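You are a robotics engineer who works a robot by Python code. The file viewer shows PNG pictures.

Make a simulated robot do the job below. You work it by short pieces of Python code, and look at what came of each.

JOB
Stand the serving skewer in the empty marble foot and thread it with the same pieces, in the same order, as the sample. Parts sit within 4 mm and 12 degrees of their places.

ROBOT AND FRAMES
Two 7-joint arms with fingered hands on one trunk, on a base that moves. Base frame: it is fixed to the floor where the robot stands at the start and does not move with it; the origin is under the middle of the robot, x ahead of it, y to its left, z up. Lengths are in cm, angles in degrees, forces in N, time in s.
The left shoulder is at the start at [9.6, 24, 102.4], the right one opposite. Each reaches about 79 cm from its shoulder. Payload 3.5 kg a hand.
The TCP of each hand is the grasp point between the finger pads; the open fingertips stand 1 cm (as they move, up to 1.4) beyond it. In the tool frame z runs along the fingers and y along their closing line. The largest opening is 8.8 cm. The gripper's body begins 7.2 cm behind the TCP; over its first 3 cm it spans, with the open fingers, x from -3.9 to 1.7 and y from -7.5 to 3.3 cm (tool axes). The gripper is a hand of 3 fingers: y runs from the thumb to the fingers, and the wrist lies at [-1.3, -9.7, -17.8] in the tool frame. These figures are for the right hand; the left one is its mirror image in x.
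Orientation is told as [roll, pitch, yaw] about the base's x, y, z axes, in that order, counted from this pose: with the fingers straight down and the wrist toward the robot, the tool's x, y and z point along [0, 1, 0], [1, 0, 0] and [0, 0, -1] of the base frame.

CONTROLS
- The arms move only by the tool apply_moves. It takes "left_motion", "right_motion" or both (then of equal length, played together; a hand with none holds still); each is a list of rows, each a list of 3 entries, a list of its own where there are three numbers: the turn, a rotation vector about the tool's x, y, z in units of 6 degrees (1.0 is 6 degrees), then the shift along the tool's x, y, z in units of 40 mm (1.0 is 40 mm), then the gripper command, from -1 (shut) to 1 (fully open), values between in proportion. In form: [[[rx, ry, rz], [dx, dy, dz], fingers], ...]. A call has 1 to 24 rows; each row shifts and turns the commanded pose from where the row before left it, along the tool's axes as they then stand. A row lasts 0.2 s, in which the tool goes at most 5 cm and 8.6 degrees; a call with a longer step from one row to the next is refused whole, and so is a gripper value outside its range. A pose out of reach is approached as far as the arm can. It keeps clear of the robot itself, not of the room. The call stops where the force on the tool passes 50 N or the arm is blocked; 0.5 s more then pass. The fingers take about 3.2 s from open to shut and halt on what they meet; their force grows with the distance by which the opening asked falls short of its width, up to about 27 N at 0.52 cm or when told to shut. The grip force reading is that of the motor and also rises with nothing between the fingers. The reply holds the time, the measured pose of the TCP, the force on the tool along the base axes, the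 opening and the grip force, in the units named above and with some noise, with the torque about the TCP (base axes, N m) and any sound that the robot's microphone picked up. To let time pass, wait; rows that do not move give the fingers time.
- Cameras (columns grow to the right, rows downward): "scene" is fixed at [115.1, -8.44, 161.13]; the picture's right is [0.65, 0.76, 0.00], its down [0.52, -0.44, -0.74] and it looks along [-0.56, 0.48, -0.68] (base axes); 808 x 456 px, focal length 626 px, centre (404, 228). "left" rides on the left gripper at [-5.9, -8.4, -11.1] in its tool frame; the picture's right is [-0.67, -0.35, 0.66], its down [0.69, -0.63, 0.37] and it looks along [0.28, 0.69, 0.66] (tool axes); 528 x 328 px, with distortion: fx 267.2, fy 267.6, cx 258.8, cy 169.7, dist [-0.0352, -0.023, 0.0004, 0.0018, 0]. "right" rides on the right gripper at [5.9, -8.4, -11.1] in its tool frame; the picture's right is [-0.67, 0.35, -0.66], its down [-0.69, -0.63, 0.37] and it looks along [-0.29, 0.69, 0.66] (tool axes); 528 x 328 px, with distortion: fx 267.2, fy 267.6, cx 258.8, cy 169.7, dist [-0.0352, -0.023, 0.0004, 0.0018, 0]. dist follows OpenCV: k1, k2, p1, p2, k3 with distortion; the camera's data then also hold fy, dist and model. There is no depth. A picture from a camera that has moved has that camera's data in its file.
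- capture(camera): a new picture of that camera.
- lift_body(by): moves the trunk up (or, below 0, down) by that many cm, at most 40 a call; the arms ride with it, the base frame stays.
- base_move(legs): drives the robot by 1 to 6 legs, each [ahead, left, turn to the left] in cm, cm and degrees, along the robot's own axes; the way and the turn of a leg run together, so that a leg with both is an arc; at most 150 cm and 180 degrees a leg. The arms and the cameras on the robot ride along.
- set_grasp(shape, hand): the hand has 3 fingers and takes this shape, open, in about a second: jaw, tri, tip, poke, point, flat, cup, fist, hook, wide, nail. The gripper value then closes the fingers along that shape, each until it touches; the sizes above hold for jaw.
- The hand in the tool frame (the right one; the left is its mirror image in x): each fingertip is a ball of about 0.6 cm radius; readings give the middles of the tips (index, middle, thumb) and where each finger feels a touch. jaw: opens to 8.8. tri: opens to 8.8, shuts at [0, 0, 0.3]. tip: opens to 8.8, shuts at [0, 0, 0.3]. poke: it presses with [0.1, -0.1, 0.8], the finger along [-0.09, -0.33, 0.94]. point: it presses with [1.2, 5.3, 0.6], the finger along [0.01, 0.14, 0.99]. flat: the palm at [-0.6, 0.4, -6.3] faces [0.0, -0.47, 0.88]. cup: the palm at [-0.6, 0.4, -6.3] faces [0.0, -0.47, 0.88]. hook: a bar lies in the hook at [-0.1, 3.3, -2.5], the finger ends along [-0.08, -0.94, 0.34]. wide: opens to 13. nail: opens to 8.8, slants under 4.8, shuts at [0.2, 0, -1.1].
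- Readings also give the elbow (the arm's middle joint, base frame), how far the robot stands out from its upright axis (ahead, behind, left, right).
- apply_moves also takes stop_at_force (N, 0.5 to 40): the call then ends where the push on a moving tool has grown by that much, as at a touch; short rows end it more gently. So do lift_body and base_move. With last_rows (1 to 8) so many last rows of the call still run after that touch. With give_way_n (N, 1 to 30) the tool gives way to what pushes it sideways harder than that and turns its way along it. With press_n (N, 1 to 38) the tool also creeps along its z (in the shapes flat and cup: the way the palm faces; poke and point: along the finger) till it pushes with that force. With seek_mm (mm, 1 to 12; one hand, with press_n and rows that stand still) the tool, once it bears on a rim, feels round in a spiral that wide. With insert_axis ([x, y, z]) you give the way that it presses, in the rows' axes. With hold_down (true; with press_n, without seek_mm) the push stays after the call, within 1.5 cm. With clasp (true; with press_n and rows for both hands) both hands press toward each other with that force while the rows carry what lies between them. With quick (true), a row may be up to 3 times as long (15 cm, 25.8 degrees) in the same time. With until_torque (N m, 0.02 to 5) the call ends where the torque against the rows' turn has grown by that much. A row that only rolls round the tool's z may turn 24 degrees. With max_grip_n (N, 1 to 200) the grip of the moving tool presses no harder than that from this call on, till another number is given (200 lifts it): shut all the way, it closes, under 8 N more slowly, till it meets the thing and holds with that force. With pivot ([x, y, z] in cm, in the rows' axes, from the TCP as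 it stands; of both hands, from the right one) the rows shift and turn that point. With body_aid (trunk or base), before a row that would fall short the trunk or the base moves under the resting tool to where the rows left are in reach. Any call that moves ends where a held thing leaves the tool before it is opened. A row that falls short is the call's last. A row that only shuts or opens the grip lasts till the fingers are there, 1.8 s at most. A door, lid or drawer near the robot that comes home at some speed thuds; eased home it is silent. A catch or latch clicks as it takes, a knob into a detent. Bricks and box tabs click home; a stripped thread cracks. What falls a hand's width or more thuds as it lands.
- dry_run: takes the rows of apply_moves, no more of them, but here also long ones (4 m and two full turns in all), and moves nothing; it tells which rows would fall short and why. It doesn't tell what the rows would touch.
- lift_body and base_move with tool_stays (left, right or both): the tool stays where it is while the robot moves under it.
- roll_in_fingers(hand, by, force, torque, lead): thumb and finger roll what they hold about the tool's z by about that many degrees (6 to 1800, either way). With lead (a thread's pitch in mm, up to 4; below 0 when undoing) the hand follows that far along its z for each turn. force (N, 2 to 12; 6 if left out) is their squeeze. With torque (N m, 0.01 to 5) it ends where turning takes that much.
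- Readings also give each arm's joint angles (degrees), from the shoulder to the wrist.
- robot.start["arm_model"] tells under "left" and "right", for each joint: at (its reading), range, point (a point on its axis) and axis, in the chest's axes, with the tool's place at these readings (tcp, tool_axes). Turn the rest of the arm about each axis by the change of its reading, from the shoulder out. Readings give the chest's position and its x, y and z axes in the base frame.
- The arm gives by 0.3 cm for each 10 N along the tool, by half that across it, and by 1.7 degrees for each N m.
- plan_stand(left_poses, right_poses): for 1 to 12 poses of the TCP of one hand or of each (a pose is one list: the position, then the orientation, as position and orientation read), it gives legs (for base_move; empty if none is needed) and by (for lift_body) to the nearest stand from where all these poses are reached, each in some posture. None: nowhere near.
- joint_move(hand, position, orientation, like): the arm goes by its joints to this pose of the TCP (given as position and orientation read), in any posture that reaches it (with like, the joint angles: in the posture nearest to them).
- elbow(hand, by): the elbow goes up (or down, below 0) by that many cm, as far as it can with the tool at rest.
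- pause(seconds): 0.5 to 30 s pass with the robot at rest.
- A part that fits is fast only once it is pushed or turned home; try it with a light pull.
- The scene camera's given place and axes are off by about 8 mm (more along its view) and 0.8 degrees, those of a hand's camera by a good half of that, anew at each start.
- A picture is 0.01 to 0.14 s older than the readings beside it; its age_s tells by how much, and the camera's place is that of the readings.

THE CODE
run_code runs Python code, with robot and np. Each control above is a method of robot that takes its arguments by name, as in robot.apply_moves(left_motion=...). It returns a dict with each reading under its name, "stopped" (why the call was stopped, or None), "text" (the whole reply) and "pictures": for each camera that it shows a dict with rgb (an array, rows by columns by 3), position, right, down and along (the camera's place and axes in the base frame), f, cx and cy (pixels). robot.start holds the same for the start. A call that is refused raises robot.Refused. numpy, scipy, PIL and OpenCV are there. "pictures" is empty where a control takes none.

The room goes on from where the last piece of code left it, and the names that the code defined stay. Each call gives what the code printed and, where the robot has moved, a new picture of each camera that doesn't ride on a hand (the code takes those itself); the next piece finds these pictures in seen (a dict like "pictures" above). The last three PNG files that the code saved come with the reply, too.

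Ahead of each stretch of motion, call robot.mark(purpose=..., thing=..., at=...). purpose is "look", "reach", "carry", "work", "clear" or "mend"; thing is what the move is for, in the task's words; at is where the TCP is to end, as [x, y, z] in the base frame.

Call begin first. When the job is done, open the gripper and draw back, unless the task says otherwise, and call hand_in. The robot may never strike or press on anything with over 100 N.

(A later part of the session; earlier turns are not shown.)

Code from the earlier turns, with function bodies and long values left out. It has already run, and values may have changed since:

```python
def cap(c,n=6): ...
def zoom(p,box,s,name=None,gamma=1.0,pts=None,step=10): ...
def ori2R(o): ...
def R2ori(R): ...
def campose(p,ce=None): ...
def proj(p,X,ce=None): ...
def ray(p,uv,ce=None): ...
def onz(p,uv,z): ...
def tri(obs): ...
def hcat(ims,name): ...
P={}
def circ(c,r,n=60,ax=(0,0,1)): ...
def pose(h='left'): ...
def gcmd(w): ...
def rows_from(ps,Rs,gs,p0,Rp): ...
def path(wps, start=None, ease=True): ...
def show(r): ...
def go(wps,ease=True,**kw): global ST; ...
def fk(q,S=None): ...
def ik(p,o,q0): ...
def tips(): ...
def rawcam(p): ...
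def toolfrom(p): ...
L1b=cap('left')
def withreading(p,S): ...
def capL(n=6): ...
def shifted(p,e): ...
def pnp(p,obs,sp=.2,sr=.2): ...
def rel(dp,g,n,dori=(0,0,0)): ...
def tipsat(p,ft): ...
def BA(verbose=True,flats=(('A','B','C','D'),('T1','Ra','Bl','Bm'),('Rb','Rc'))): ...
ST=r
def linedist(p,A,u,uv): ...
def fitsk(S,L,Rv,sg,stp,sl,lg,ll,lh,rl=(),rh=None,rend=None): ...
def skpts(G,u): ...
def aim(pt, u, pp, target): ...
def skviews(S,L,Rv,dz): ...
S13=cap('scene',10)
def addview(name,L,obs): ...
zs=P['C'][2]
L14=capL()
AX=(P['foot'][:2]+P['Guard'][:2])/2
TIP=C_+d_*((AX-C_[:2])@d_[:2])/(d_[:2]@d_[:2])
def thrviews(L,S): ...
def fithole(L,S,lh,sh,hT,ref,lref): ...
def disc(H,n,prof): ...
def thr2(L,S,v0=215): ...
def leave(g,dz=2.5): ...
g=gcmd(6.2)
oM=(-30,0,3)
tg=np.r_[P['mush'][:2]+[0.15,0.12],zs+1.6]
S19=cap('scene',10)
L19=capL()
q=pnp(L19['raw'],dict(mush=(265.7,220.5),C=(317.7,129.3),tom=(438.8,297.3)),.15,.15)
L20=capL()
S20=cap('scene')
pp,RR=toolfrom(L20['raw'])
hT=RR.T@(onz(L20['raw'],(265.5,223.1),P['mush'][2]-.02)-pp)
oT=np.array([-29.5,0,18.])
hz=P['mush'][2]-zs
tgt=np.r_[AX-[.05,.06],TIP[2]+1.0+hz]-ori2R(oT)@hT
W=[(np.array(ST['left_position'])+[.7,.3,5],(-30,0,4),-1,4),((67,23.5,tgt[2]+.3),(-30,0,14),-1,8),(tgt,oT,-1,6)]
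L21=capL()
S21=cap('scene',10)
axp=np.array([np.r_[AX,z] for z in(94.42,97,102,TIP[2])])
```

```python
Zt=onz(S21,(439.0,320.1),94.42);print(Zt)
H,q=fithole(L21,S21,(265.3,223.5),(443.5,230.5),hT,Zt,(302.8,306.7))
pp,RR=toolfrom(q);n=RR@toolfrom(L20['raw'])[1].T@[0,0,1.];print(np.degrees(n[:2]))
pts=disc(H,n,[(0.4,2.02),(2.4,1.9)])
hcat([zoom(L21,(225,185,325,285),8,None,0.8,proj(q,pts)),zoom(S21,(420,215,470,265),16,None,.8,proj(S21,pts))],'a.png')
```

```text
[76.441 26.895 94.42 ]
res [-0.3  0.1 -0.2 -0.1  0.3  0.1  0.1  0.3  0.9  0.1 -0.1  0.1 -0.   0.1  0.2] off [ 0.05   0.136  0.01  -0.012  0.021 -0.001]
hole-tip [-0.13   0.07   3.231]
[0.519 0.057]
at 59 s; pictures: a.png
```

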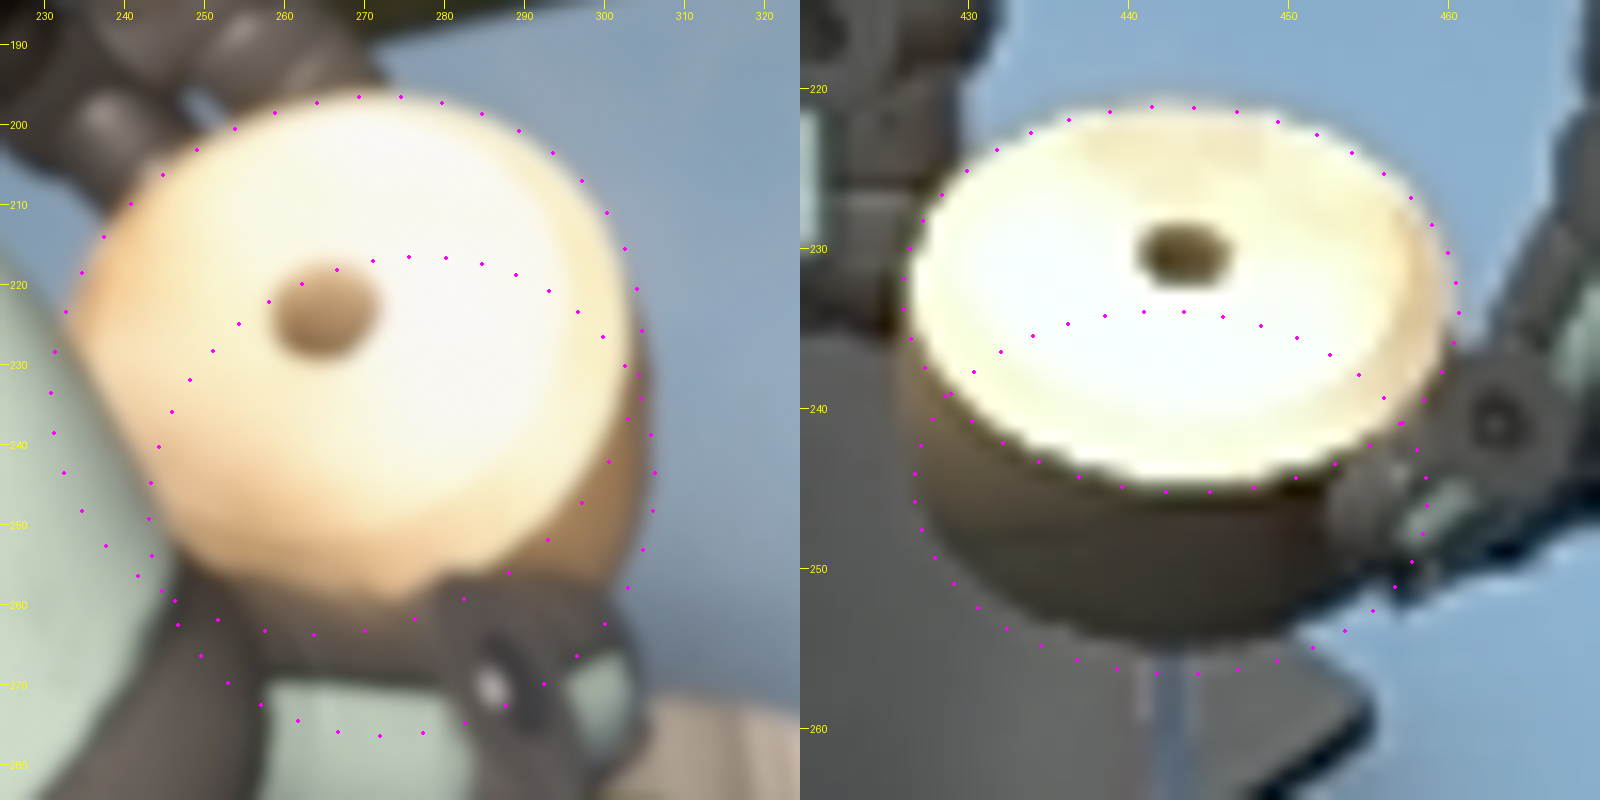

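```python
t,o=aim(H,n,pp,TIP+[0,0,hz+.1])
t2=t+[-.03,-.03,(94.42-.25)-(TIP[2]+.1)];print(t,t2)
r=go([(t,o,-1,3),(t-[0,0,1.5],o,-1,4),(t2,o,-1,16)],ease=False,stop_at_force=2.5)
L22=capL();S22=cap('scene',10)
thr2(L22,S22,275 if ST['left_position'][2]<100 else 215)
```

```text
[ 76.878  26.891 109.19 ] [76.848 26.861 95.745]
{'stopped': "stopped in row 23 (left hand): the force on the tool changed by as much as was asked; the commanded pose now lies on the row's line, as far along as the tool got", 'time_s': 66.4, 'left_position': [76.85, 26.86, 95.86], 'left_orientation': [-29.6, -0.3, 18.2], 'left_ft_force': [-0.7, 0.5, -0.1], 'left_ft_torque': [-0.03, 0.03, 0.02], 'left_grip_width': 3.34, 'left_finger_force': 6.7, 'left_shape': 'jaw', 'left_fingertips': [[-0.5, 2.1, 0.24], [0.81, 2.15, 0.24], [-0.1, -2.6, 0.2]], 'left_touch': [[-0.32, 1.68, 0.35], [0.83, 1.67, 0.35], [0.13, -2.19, 0.33]], 'left_joint angles': [89.8, 57.7, -45.7, 60.8, 93.0, -71.0, 68.5], 'left_elbow': [37.02, 39.87, 103.59], "left joints allow a turn about the tool's z of": [60.0, -50.0], 'trunk travel left (down, up)': [-12.2, 33.3], 'robot x, y, heading': [0.04, -0.05, 0.0], 'stands out': [81.5, 23.8, 47.1, 37.2], 'chest position': [6.09, 0.06, 103.38], 'stopped in row 23 (left hand)': "the force on the tool changed by as much as was asked; the commanded pose now lies on the row's line, as far along as the tool got"}
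cam-derived minus reading [-0.092 -0.146  0.118] [-0.034  0.034 -0.162]
at 66 s; pictures: scene, a.png
```

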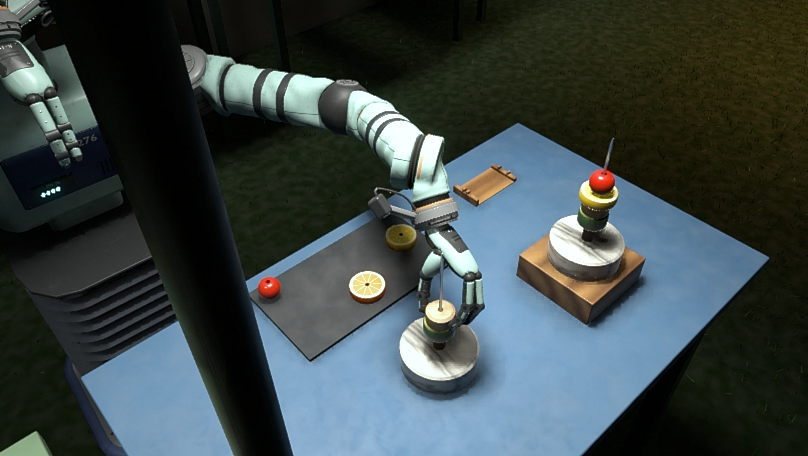

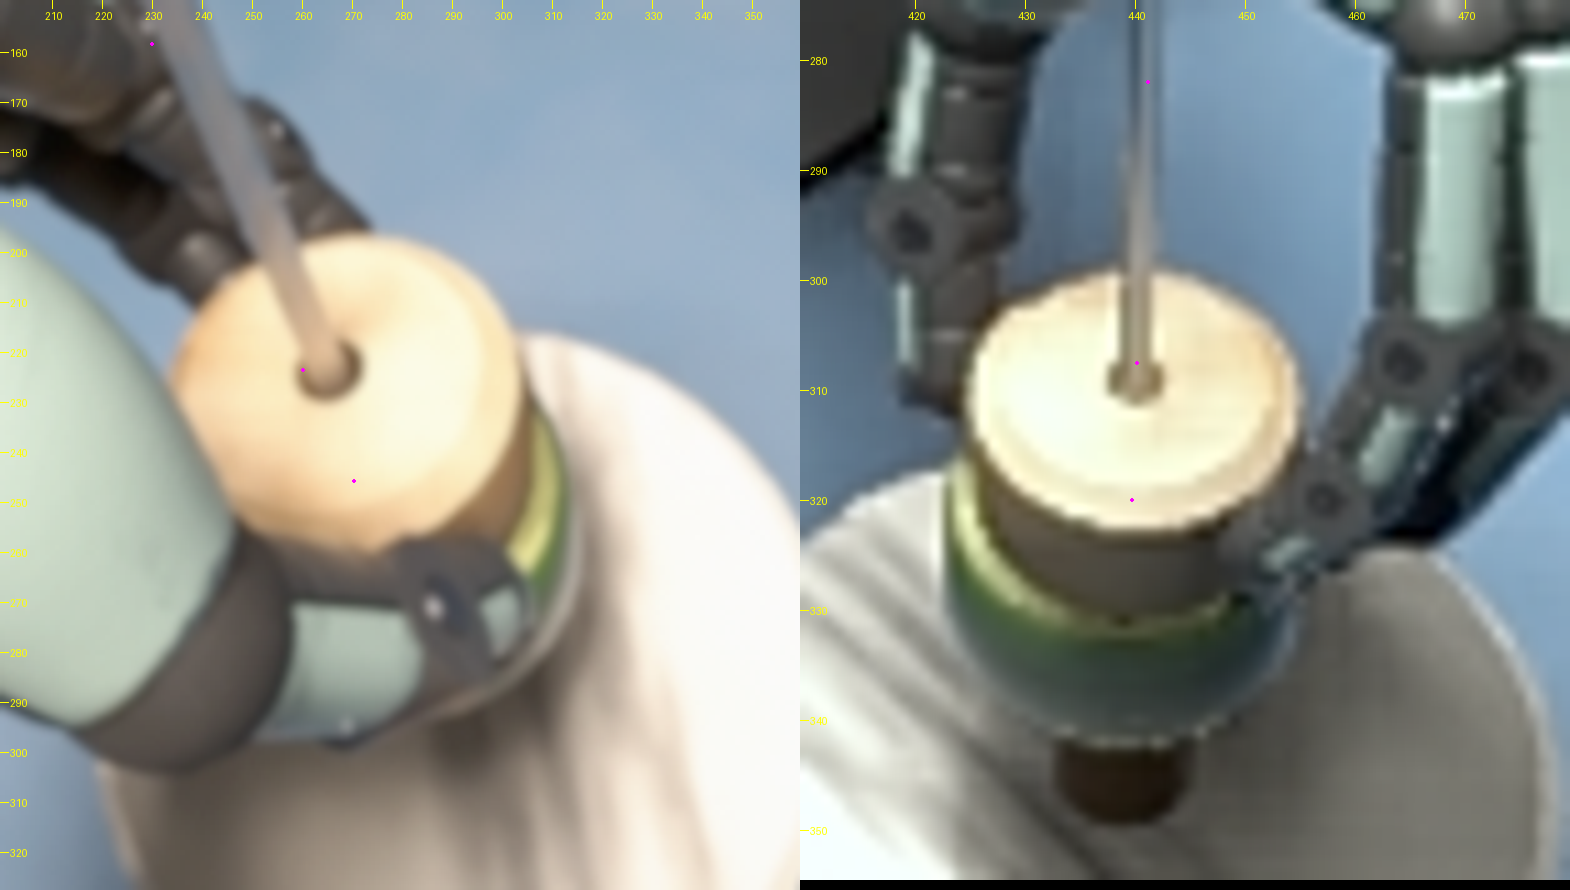

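```python
g=gcmd(7.4);oL=(-21,0,10)
tg=np.r_[P['lem'][:2]+[0.2,0.12],87.27]
W=leave(g,2.0)+[((66,35.5,97),(-25,0,14),g,4),(tg+[.4,.3,4.5],oL,g,6),(tg,oL,gcmd(6.6),5)]
print(robot.dry_run(left_motion=path(W))['text'],path.mx)
robot.mark(purpose='reach',thing='lemon slice',at=tg.round(1).tolist())
r=go(W)
S23=cap('scene',10);L23=capL()
zoom(L23,(0,0,528,328),3,'a.png',0.8,proj(L23['raw'],np.vstack([[P[k] for k in('foot','orange','lem','tom','C')]])),step=20)
hcat([zoom(S23,(380,230,500,400),5,None,0.7,proj(S23,axp)),zoom(S23,(360,195,470,275),8,None,0.7,proj(S23,tips()))],'b.png')
```

```text
every row is in reach
left fingertips at the last pose, as now bent (base frame): [[56.8, 38.1, 87.1], [56.7, 39.4, 86.6], [52.1, 37.8, 87.0]] (np.float64(2.941480457365699), np.float64(2.067436888448152))
{'stopped': None, 'time_s': 72.1, 'left_position': [54.64, 38.2, 87.45], 'left_orientation': [-21.3, 0.0, 10.0], 'left_ft_force': [0.4, 0.2, 0.5], 'left_ft_torque': [-0.02, 0.02, 0.0], 'left_grip_width': 6.74, 'left_finger_force': 0.0, 'left_shape': 'jaw', 'left_fingertips': [[-0.5, 3.78, 0.4], [0.84, 3.77, 0.34], [-0.03, -3.72, 0.33]], 'left_joint angles': [45.4, 105.9, -37.1, 110.7, 102.3, -40.3, 57.2], 'left_elbow': [16.7, 52.37, 109.99], "left joints allow a turn about the tool's z of": [0.0, -90.0], 'trunk travel left (down, up)': [-12.2, 33.3], 'robot x, y, heading': [0.04, -0.05, 0.0], 'stands out': [60.4, 23.8, 59.8, 37.2], 'chest position': [6.17, 0.16, 103.49]}
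cam-derived minus reading [-0.114 -0.036 -0.22 ] [-0.053  0.075 -0.04 ]
at 72 s; pictures: scene, a.png, b.png
```

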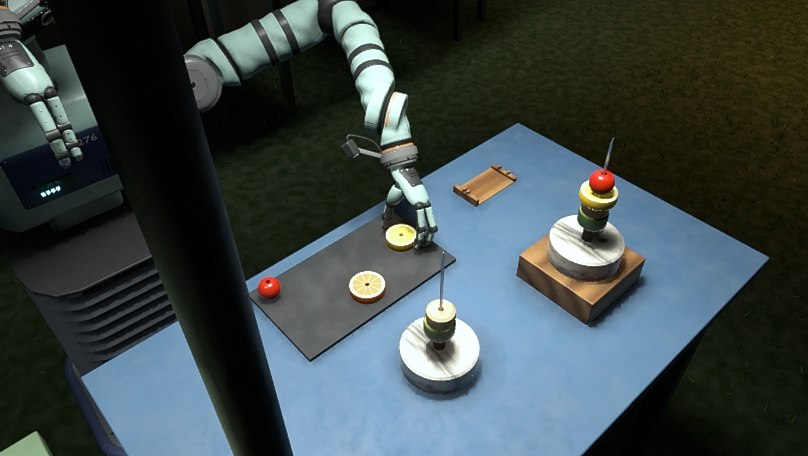

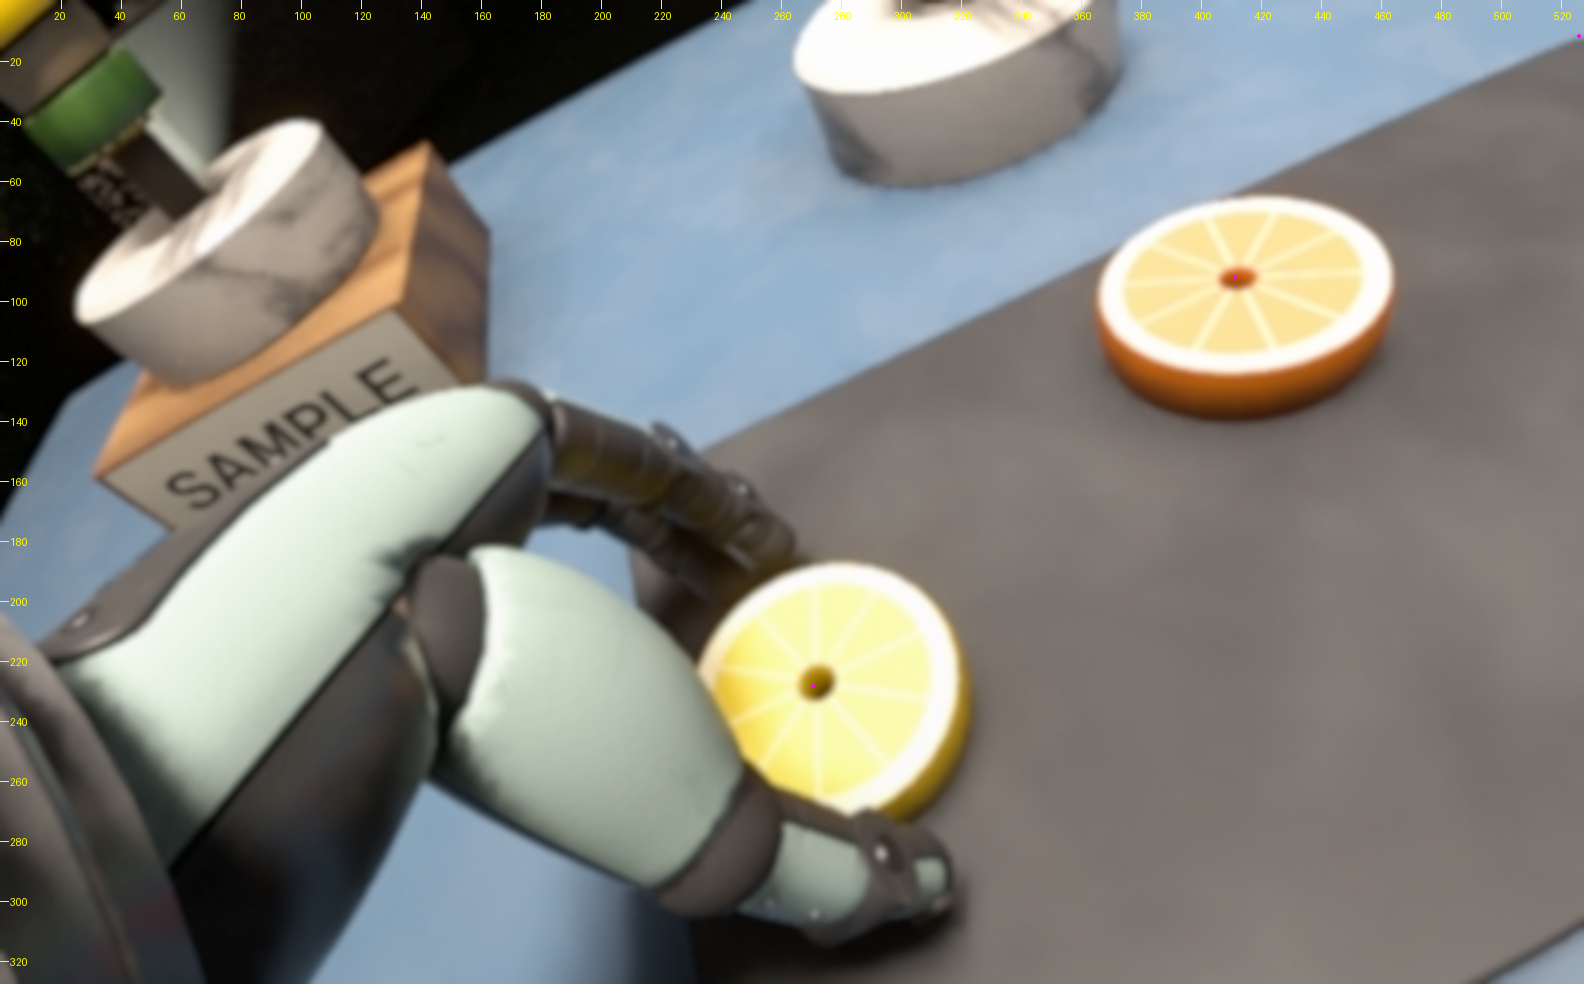

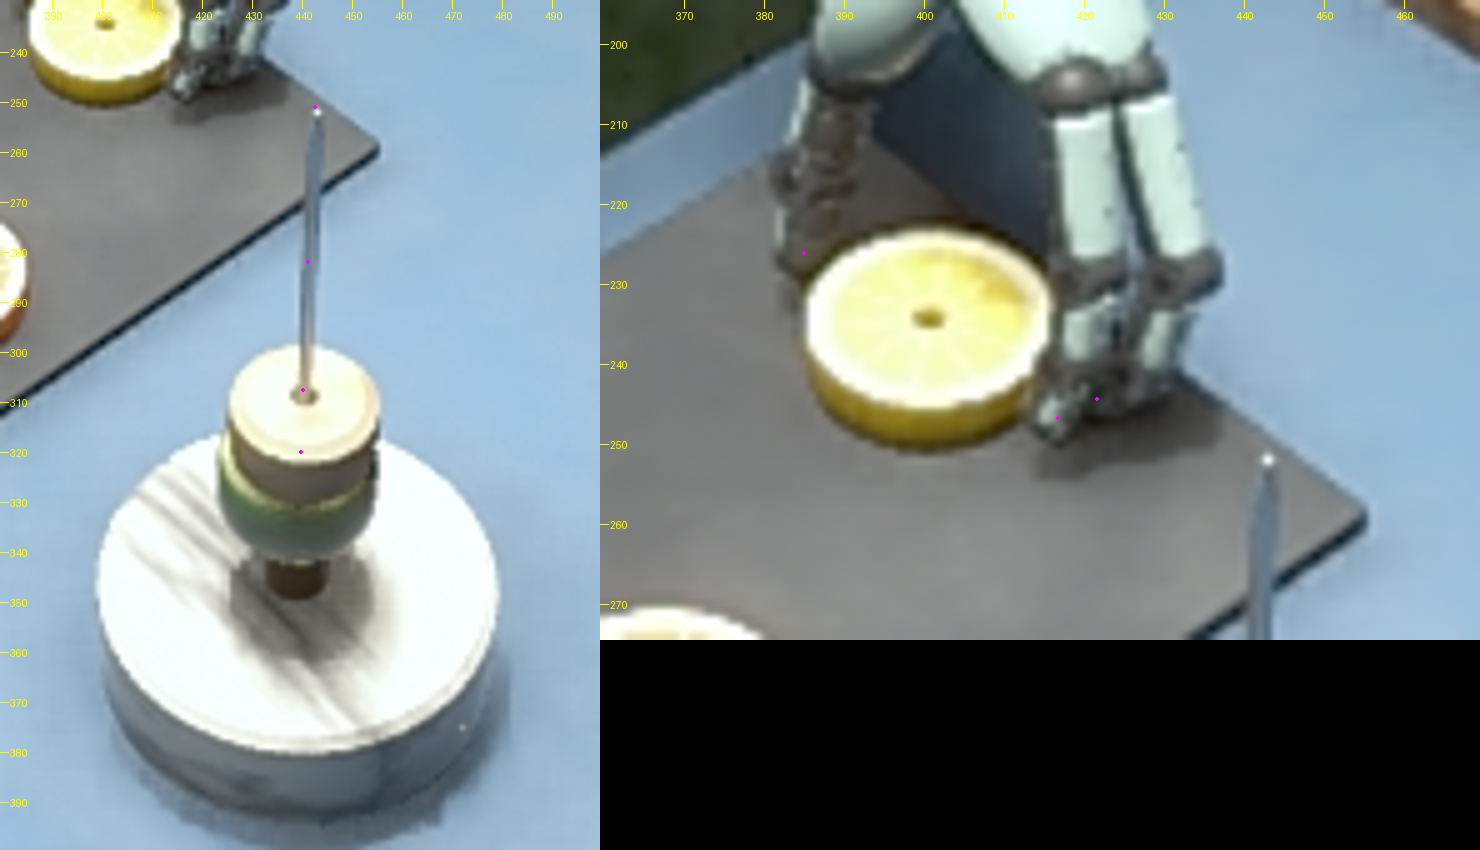

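```python
q=pnp(L23['raw'],dict(lem=(271.7,227),orange=(412,92.2)),.15,.15);pp,RR=toolfrom(q);print(pp,P['lem']-pp,tipsat(q,ST['left_fingertips']))
hcat([zoom(L23,(0,0,90,90),9,None,.6),zoom(L1b,(100,0,190,40),9,None,.6)],'a.png')
hcat([zoom(S23,(565,160,630,250),9,None,.6),zoom(S23,(410,280,470,360),9,None,.6),zoom(L14,(320,90,400,165),6,None,.6)],'b.png')
```

```text
pnp [-0.058  0.065  0.061 -0.048 -0.022  0.056] [ 0.1  0.4 -0.2 -0.5]
[54.468 38.229 87.291] [-0.069 -0.181  0.015] [[58.297 38.284 87.097]
 [58.065 39.532 86.664]
 [50.83  37.436 86.999]]
at 72 s; pictures: a.png, b.png
```

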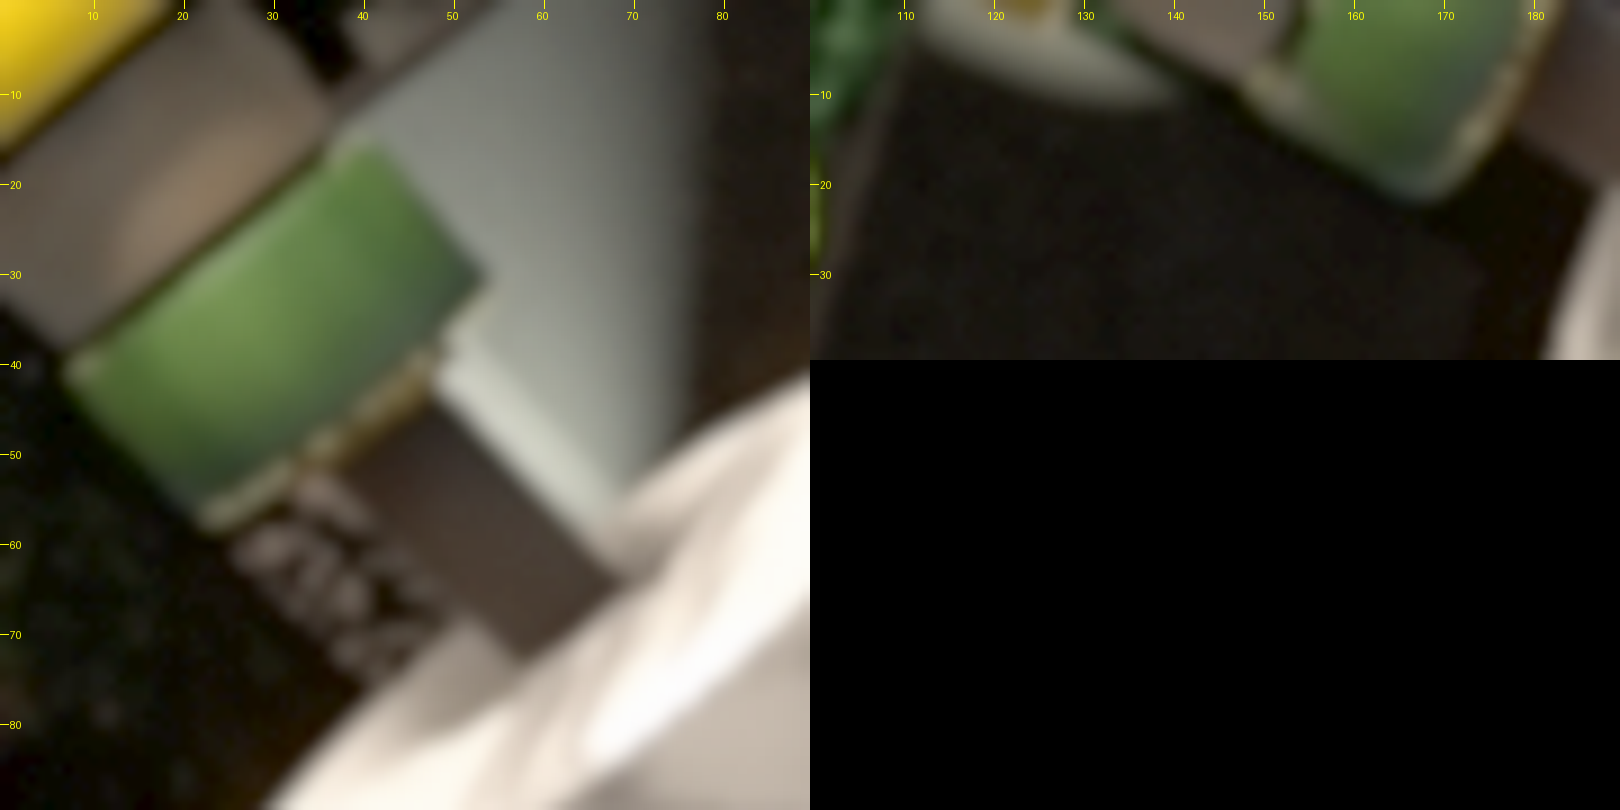

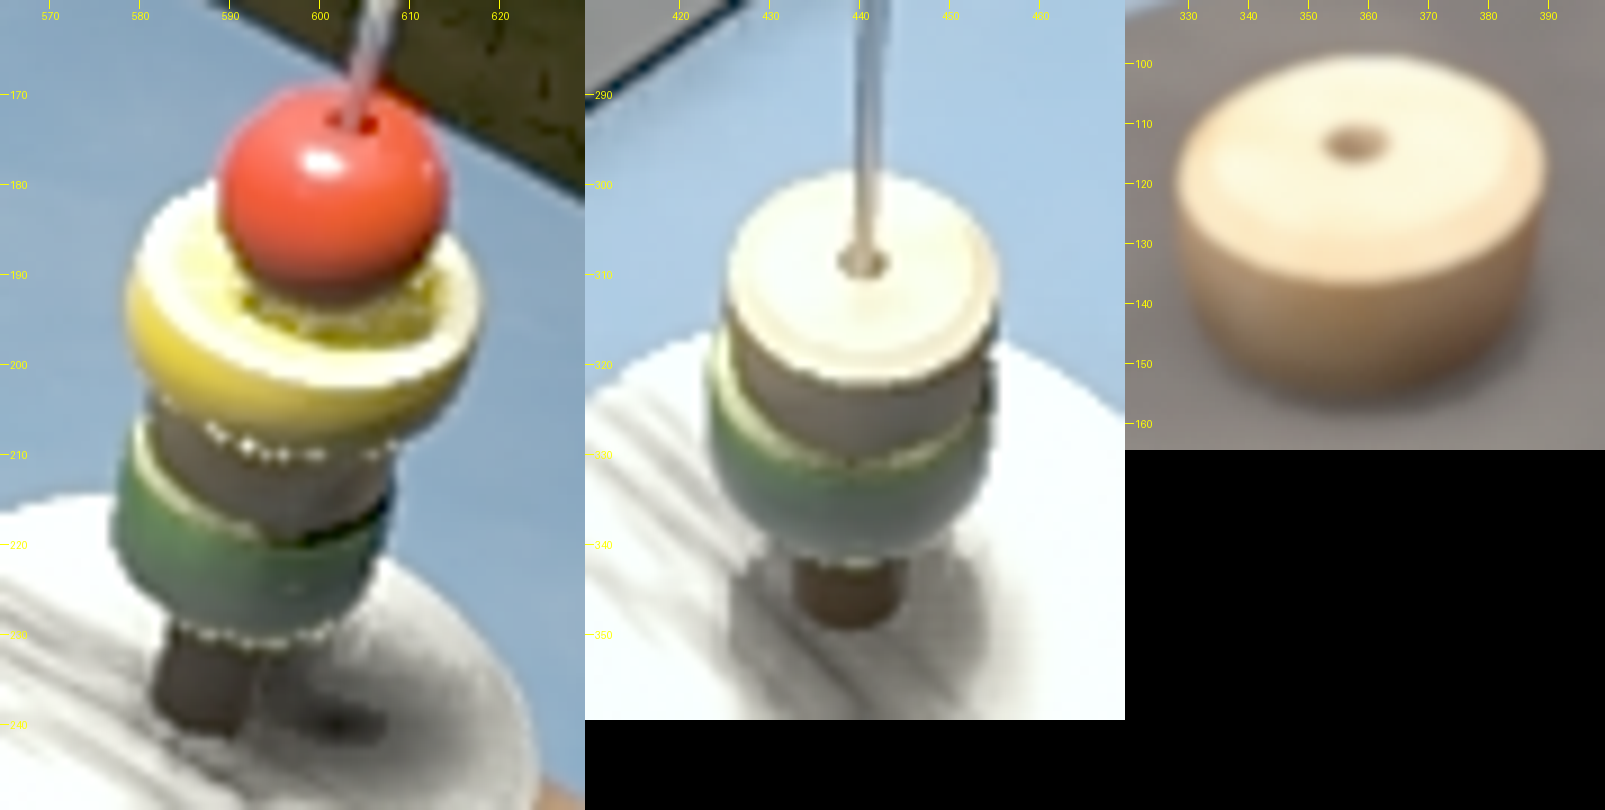

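```python
dd=[.06,-.12,-.13]
r=go([rel(dd,gcmd(6.2),1),rel(dd,-1,4)],max_grip_n=7)
L24=capL();S24=cap('scene')
hcat([zoom(L24,(200,150,350,310),6,None,0.8,proj(L24['raw'],P['lem'][None])),zoom(S24,(370,205,450,265),9,None,.8,proj(S24,np.array([P['lem'],TIP])))],'a.png')
```

```text
{'stopped': None, 'time_s': 74.3, 'left_position': [54.76, 38.03, 87.21], 'left_orientation': [-21.3, -0.1, 10.0], 'left_ft_force': [0.1, 0.5, 0.6], 'left_mean force': [0.18, 0.11, 0.64], 'left_ft_torque': [-0.01, -0.01, 0.0], 'left_grip_width': 4.64, 'left_finger_force': 7.1, 'left_shape': 'jaw', 'left_fingertips': [[-0.54, 2.89, 0.29], [0.81, 2.83, 0.29], [0.04, -3.04, 0.21]], 'left_touch': [[-0.38, 2.53, 0.42], [0.85, 2.51, 0.35], [-0.03, -2.67, 0.25]], 'left_joint angles': [45.5, 105.4, -37.1, 110.7, 101.5, -40.6, 57.7], 'left_elbow': [16.99, 52.35, 109.86], "left joints allow a turn about the tool's z of": [0.0, -90.0], 'trunk travel left (down, up)': [-12.2, 33.3], 'robot x, y, heading': [0.04, -0.05, 0.0], 'stands out': [60.1, 23.8, 59.8, 37.2], 'chest position': [6.17, 0.15, 103.49]}
cam-derived minus reading [-0.148  0.011 -0.207] [-0.109  0.074 -0.076]
at 74 s; pictures: scene, a.png
```

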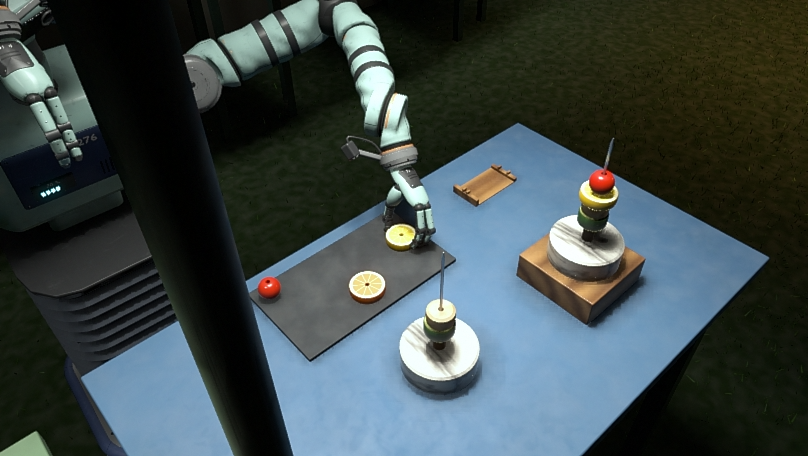

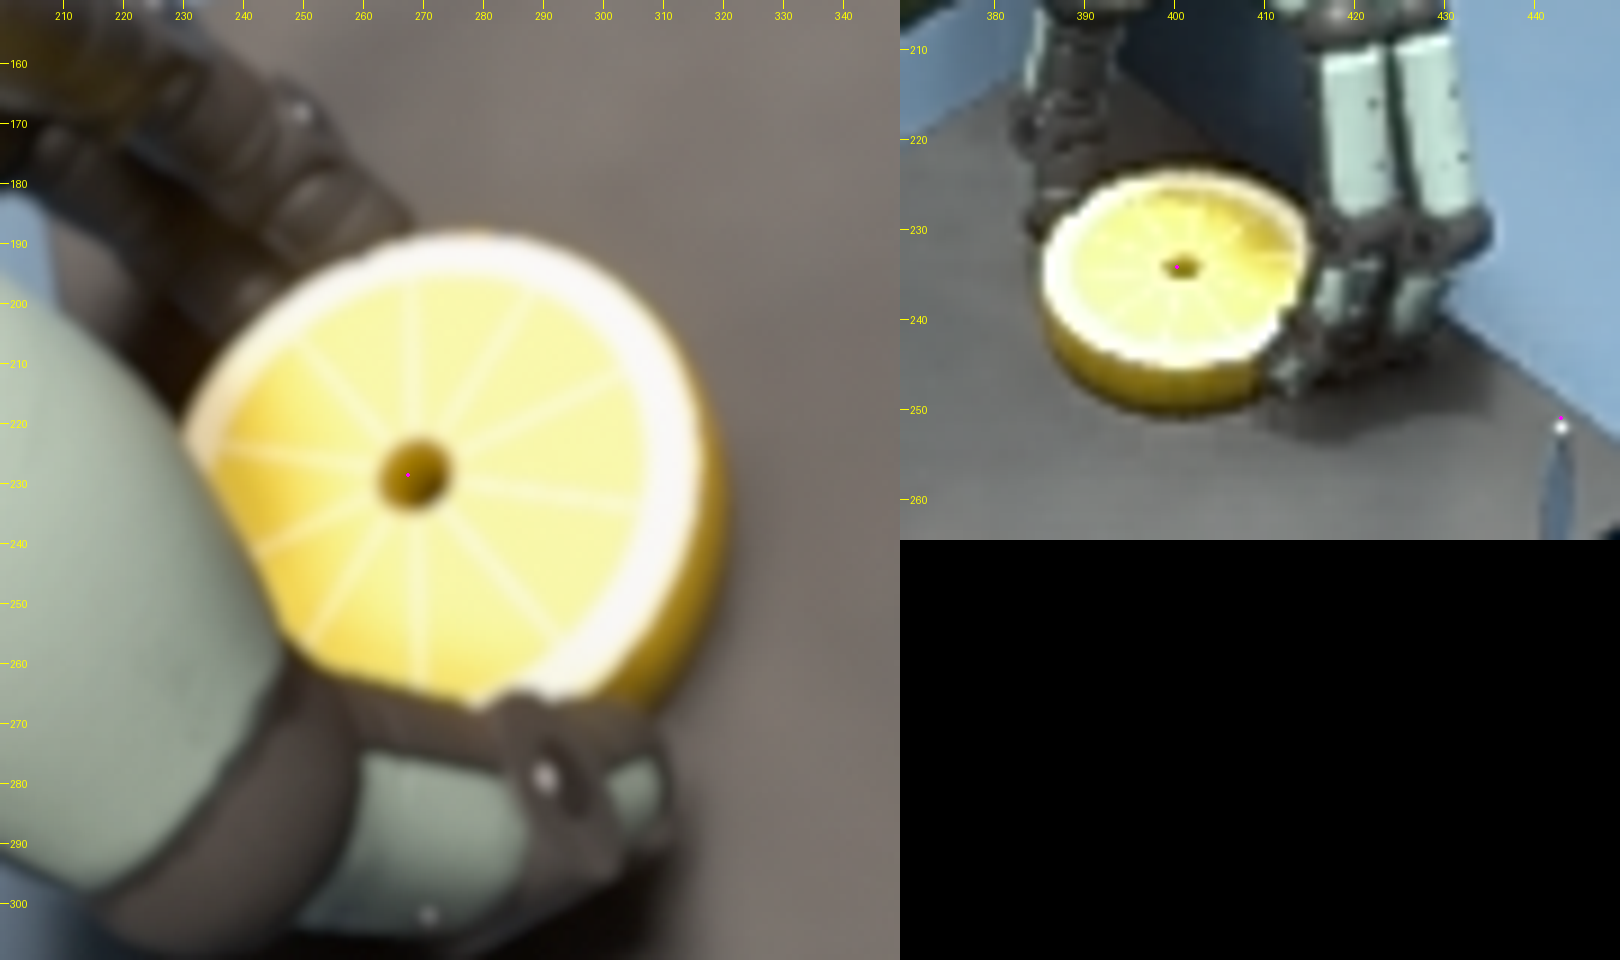

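```python
q=shifted(L24['raw'],np.array([-.058,.065,.061,0,0,0]));pp,RR=toolfrom(q);hT=RR.T@(onz(q,(268.8,228.7),P['lem'][2])-pp);print(hT)
oT=np.array([-21.3,0,14.]);hz=P['lem'][2]-zs
tgt=np.r_[AX-[.0,.06],TIP[2]+1.1+hz]-ori2R(oT)@hT;print(tgt)
W=[(np.array(ST['left_position'])+[.7,-.4,5],(-21.3,0,10),-1,4),((65.5,32.5,tgt[2]+.3),(-21.3,0,13),-1,8),(tgt,oT,-1,6)]
dr=robot.dry_run(left_motion=path(W+[(tgt-[0,0,12],oT,-1,5)]))['text'];print(dr);path(W);print(path.mx)
if dr.startswith('every row'):
    robot.mark(purpose='carry',thing='lemon slice',at=[76.6,27.0,98.2])
    r=go(W)
    L25=capL();S25=cap('scene',10)
    axp=np.array([np.r_[AX,z] for z in(96.8,102,TIP[2])])
    thrviews(L25,S25)
```

```text
[-0.098 -0.211 -0.221]
[ 76.676  26.983 109.935]
every row is in reach
left fingertips at the last pose, as now bent (base frame): [[79.6, 27.2, 97.7], [79.3, 28.5, 97.2], [73.6, 26.3, 97.6]]
(np.float64(3.396149059106468), np.float64(0.5118311600719415))
{'stopped': None, 'time_s': 79.0, 'left_position': [76.76, 27.16, 109.72], 'left_orientation': [-21.3, 0.0, 13.7], 'left_ft_force': [0.0, 0.1, -0.4], 'left_ft_torque': [0.03, 0.0, -0.01], 'left_grip_width': 4.64, 'left_finger_force': 6.8, 'left_shape': 'jaw', 'left_fingertips': [[-0.49, 2.91, 0.36], [0.97, 2.76, 0.35], [0.01, -3.15, 0.15]], 'left_touch': [[-0.4, 2.46, 0.38], [0.86, 2.35, 0.33], [0.06, -2.68, 0.27]], 'left_joint angles': [113.2, 48.3, -43.2, 33.1, 97.6, -93.1, 56.3], 'left_elbow': [39.35, 32.68, 112.74], "left joints allow a turn about the tool's z of": [30.0, -20.0], 'trunk travel left (down, up)': [-12.2, 33.3], 'robot x, y, heading': [0.04, -0.05, 0.0], 'stands out': [81.9, 23.8, 40.2, 37.3], 'chest position': [6.24, -0.12, 103.42]}
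cam-derived minus reading [-0.13  -0.023 -0.073] [-0.131 -0.124 -0.143]
at 79 s; pictures: scene, a.png, b.png
```

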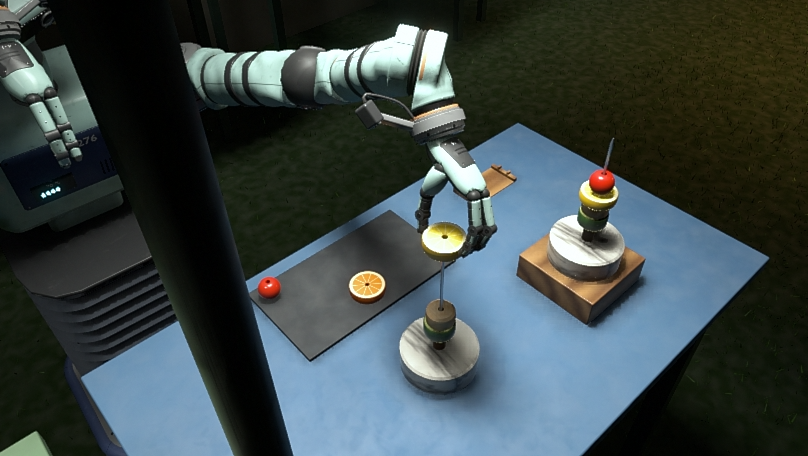

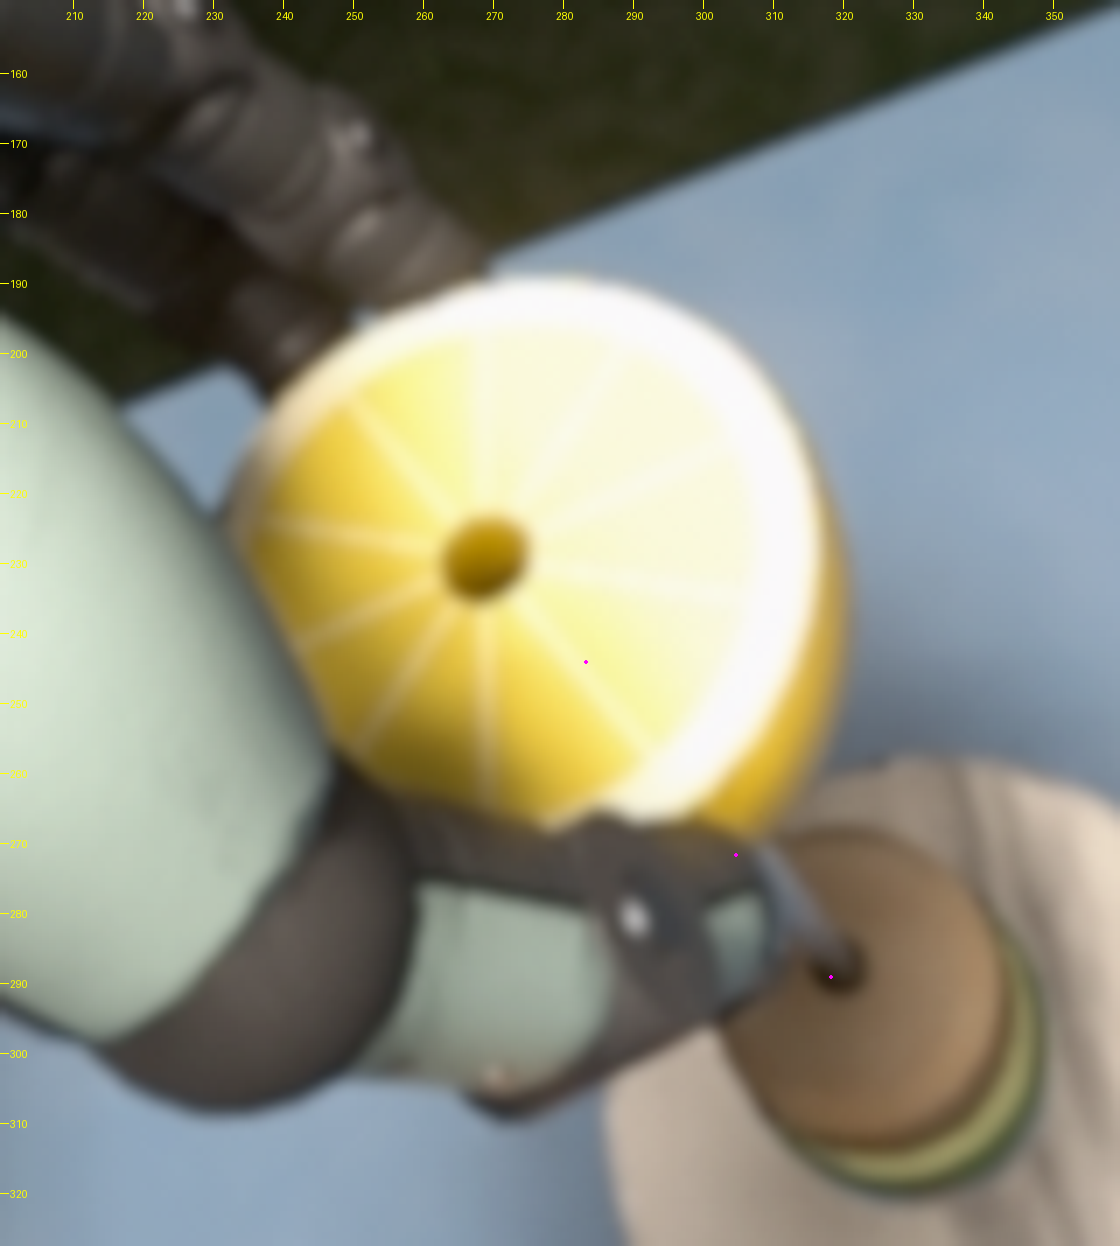

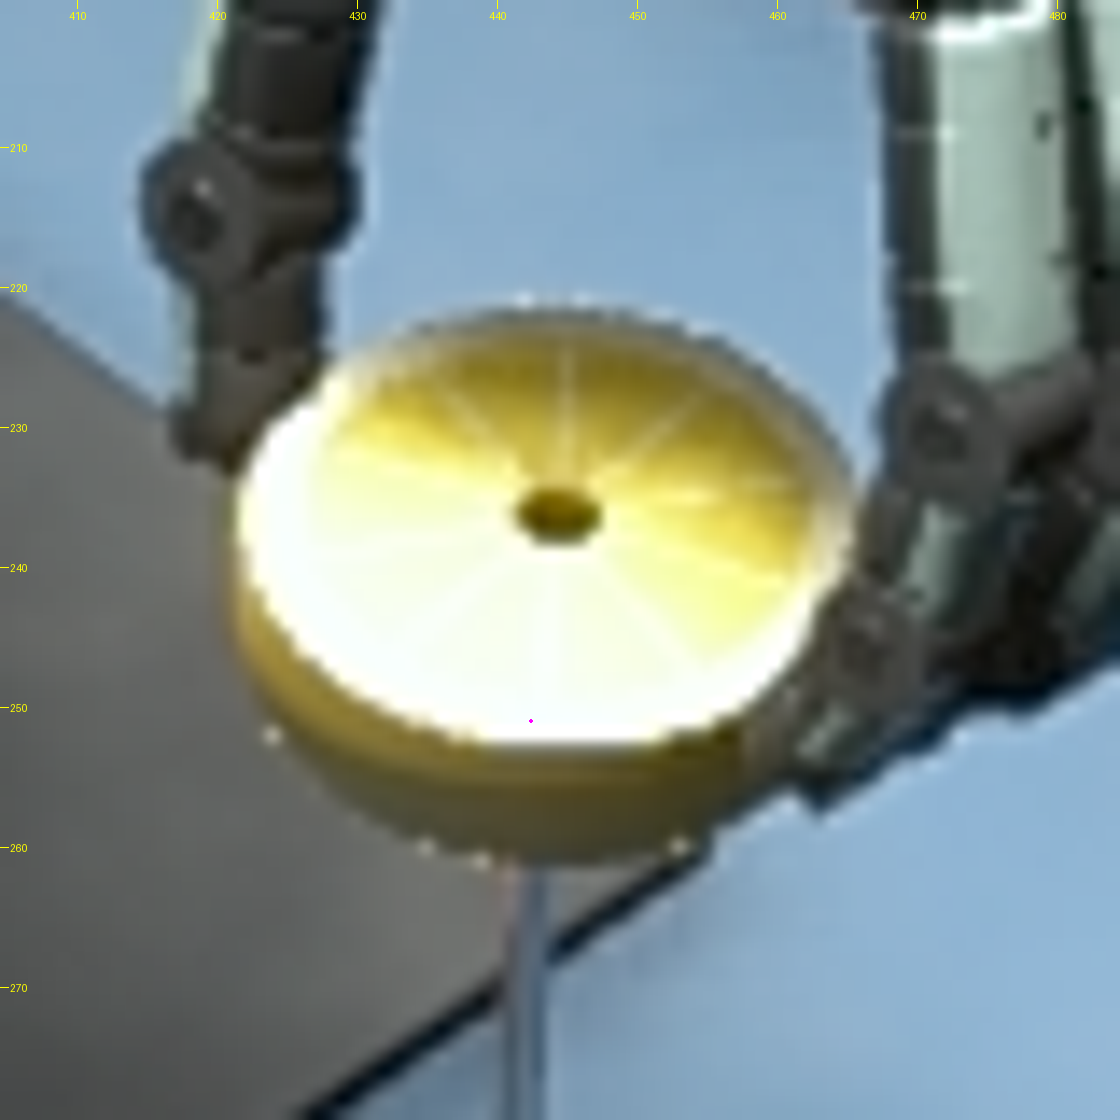

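```python
Mt=onz(S23,(440.4,308.7),96.8);print(Mt)
H,q=fithole(L25,S25,(268.8,229.4),(444.3,236.3),hT,Mt,(319.2,287.8))
pp,RR=toolfrom(q);n=RR@toolfrom(L24['raw'])[1].T@[0,0,1.];print(np.degrees(n[:2]))
assert np.linalg.norm((H-TIP)[:2])<.4
t,o=aim(H,n,pp,TIP+[0,0,hz+.1])
t2=t+[-.03,-.02,(96.8-.3)-(TIP[2]+.1)];print(t,t2)
r=go([(t,o,-1,3),(t-[0,0,1.5],o,-1,4),(t2,o,-1,14)],ease=False,stop_at_force=2.5)
L26=capL();S26=cap('scene',10)
thr2(L26,S26,270 if ST['left_position'][2]<102 else 215)
zoom(L26,(0,0,528,328),2,'c.png',.7,step=50)
```

```text
[76.523 26.989 96.8  ]
res [-0.2 -0.1 -0.1 -0.2  0.4  0.   0.4  0.   0.8 -0.4  0.1  0.2 -0.  -0.   0.3] off [ 0.005  0.121 -0.065  0.009  0.027 -0.001]
hole-tip [-0.085  0.199  2.255]
[-0.073 -0.011]
[ 76.845  26.961 109.127] [76.815 26.941 98.012]
{'stopped': None, 'time_s': 84.5, 'left_position': [76.72, 26.89, 98.12], 'left_orientation': [-21.3, -0.1, 13.7], 'left_ft_force': [0.4, 1.1, 1.3], 'left_ft_torque': [0.0, -0.02, -0.02], 'left_grip_width': 4.63, 'left_finger_force': 6.7, 'left_shape': 'jaw', 'left_fingertips': [[-0.49, 2.91, 0.36], [0.86, 2.86, 0.22], [0.04, -3.09, 0.17]], 'left_touch': [[-0.29, 2.49, 0.38], [0.94, 2.4, 0.25], [0.06, -2.74, 0.3]], 'left_joint angles': [94.3, 54.0, -42.5, 55.5, 92.8, -82.3, 62.9], 'left_elbow': [38.64, 37.94, 105.07], "left joints allow a turn about the tool's z of": [50.0, -50.0], 'trunk travel left (down, up)': [-12.2, 33.3], 'robot x, y, heading': [0.04, -0.05, 0.0], 'stands out': [81.8, 23.8, 45.1, 37.3], 'chest position': [6.21, -0.12, 103.43]}
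cam-derived minus reading [-0.248  0.007 -0.044] [-0.202 -0.094 -0.208]
at 84 s; pictures: scene, a.png, c.png
```

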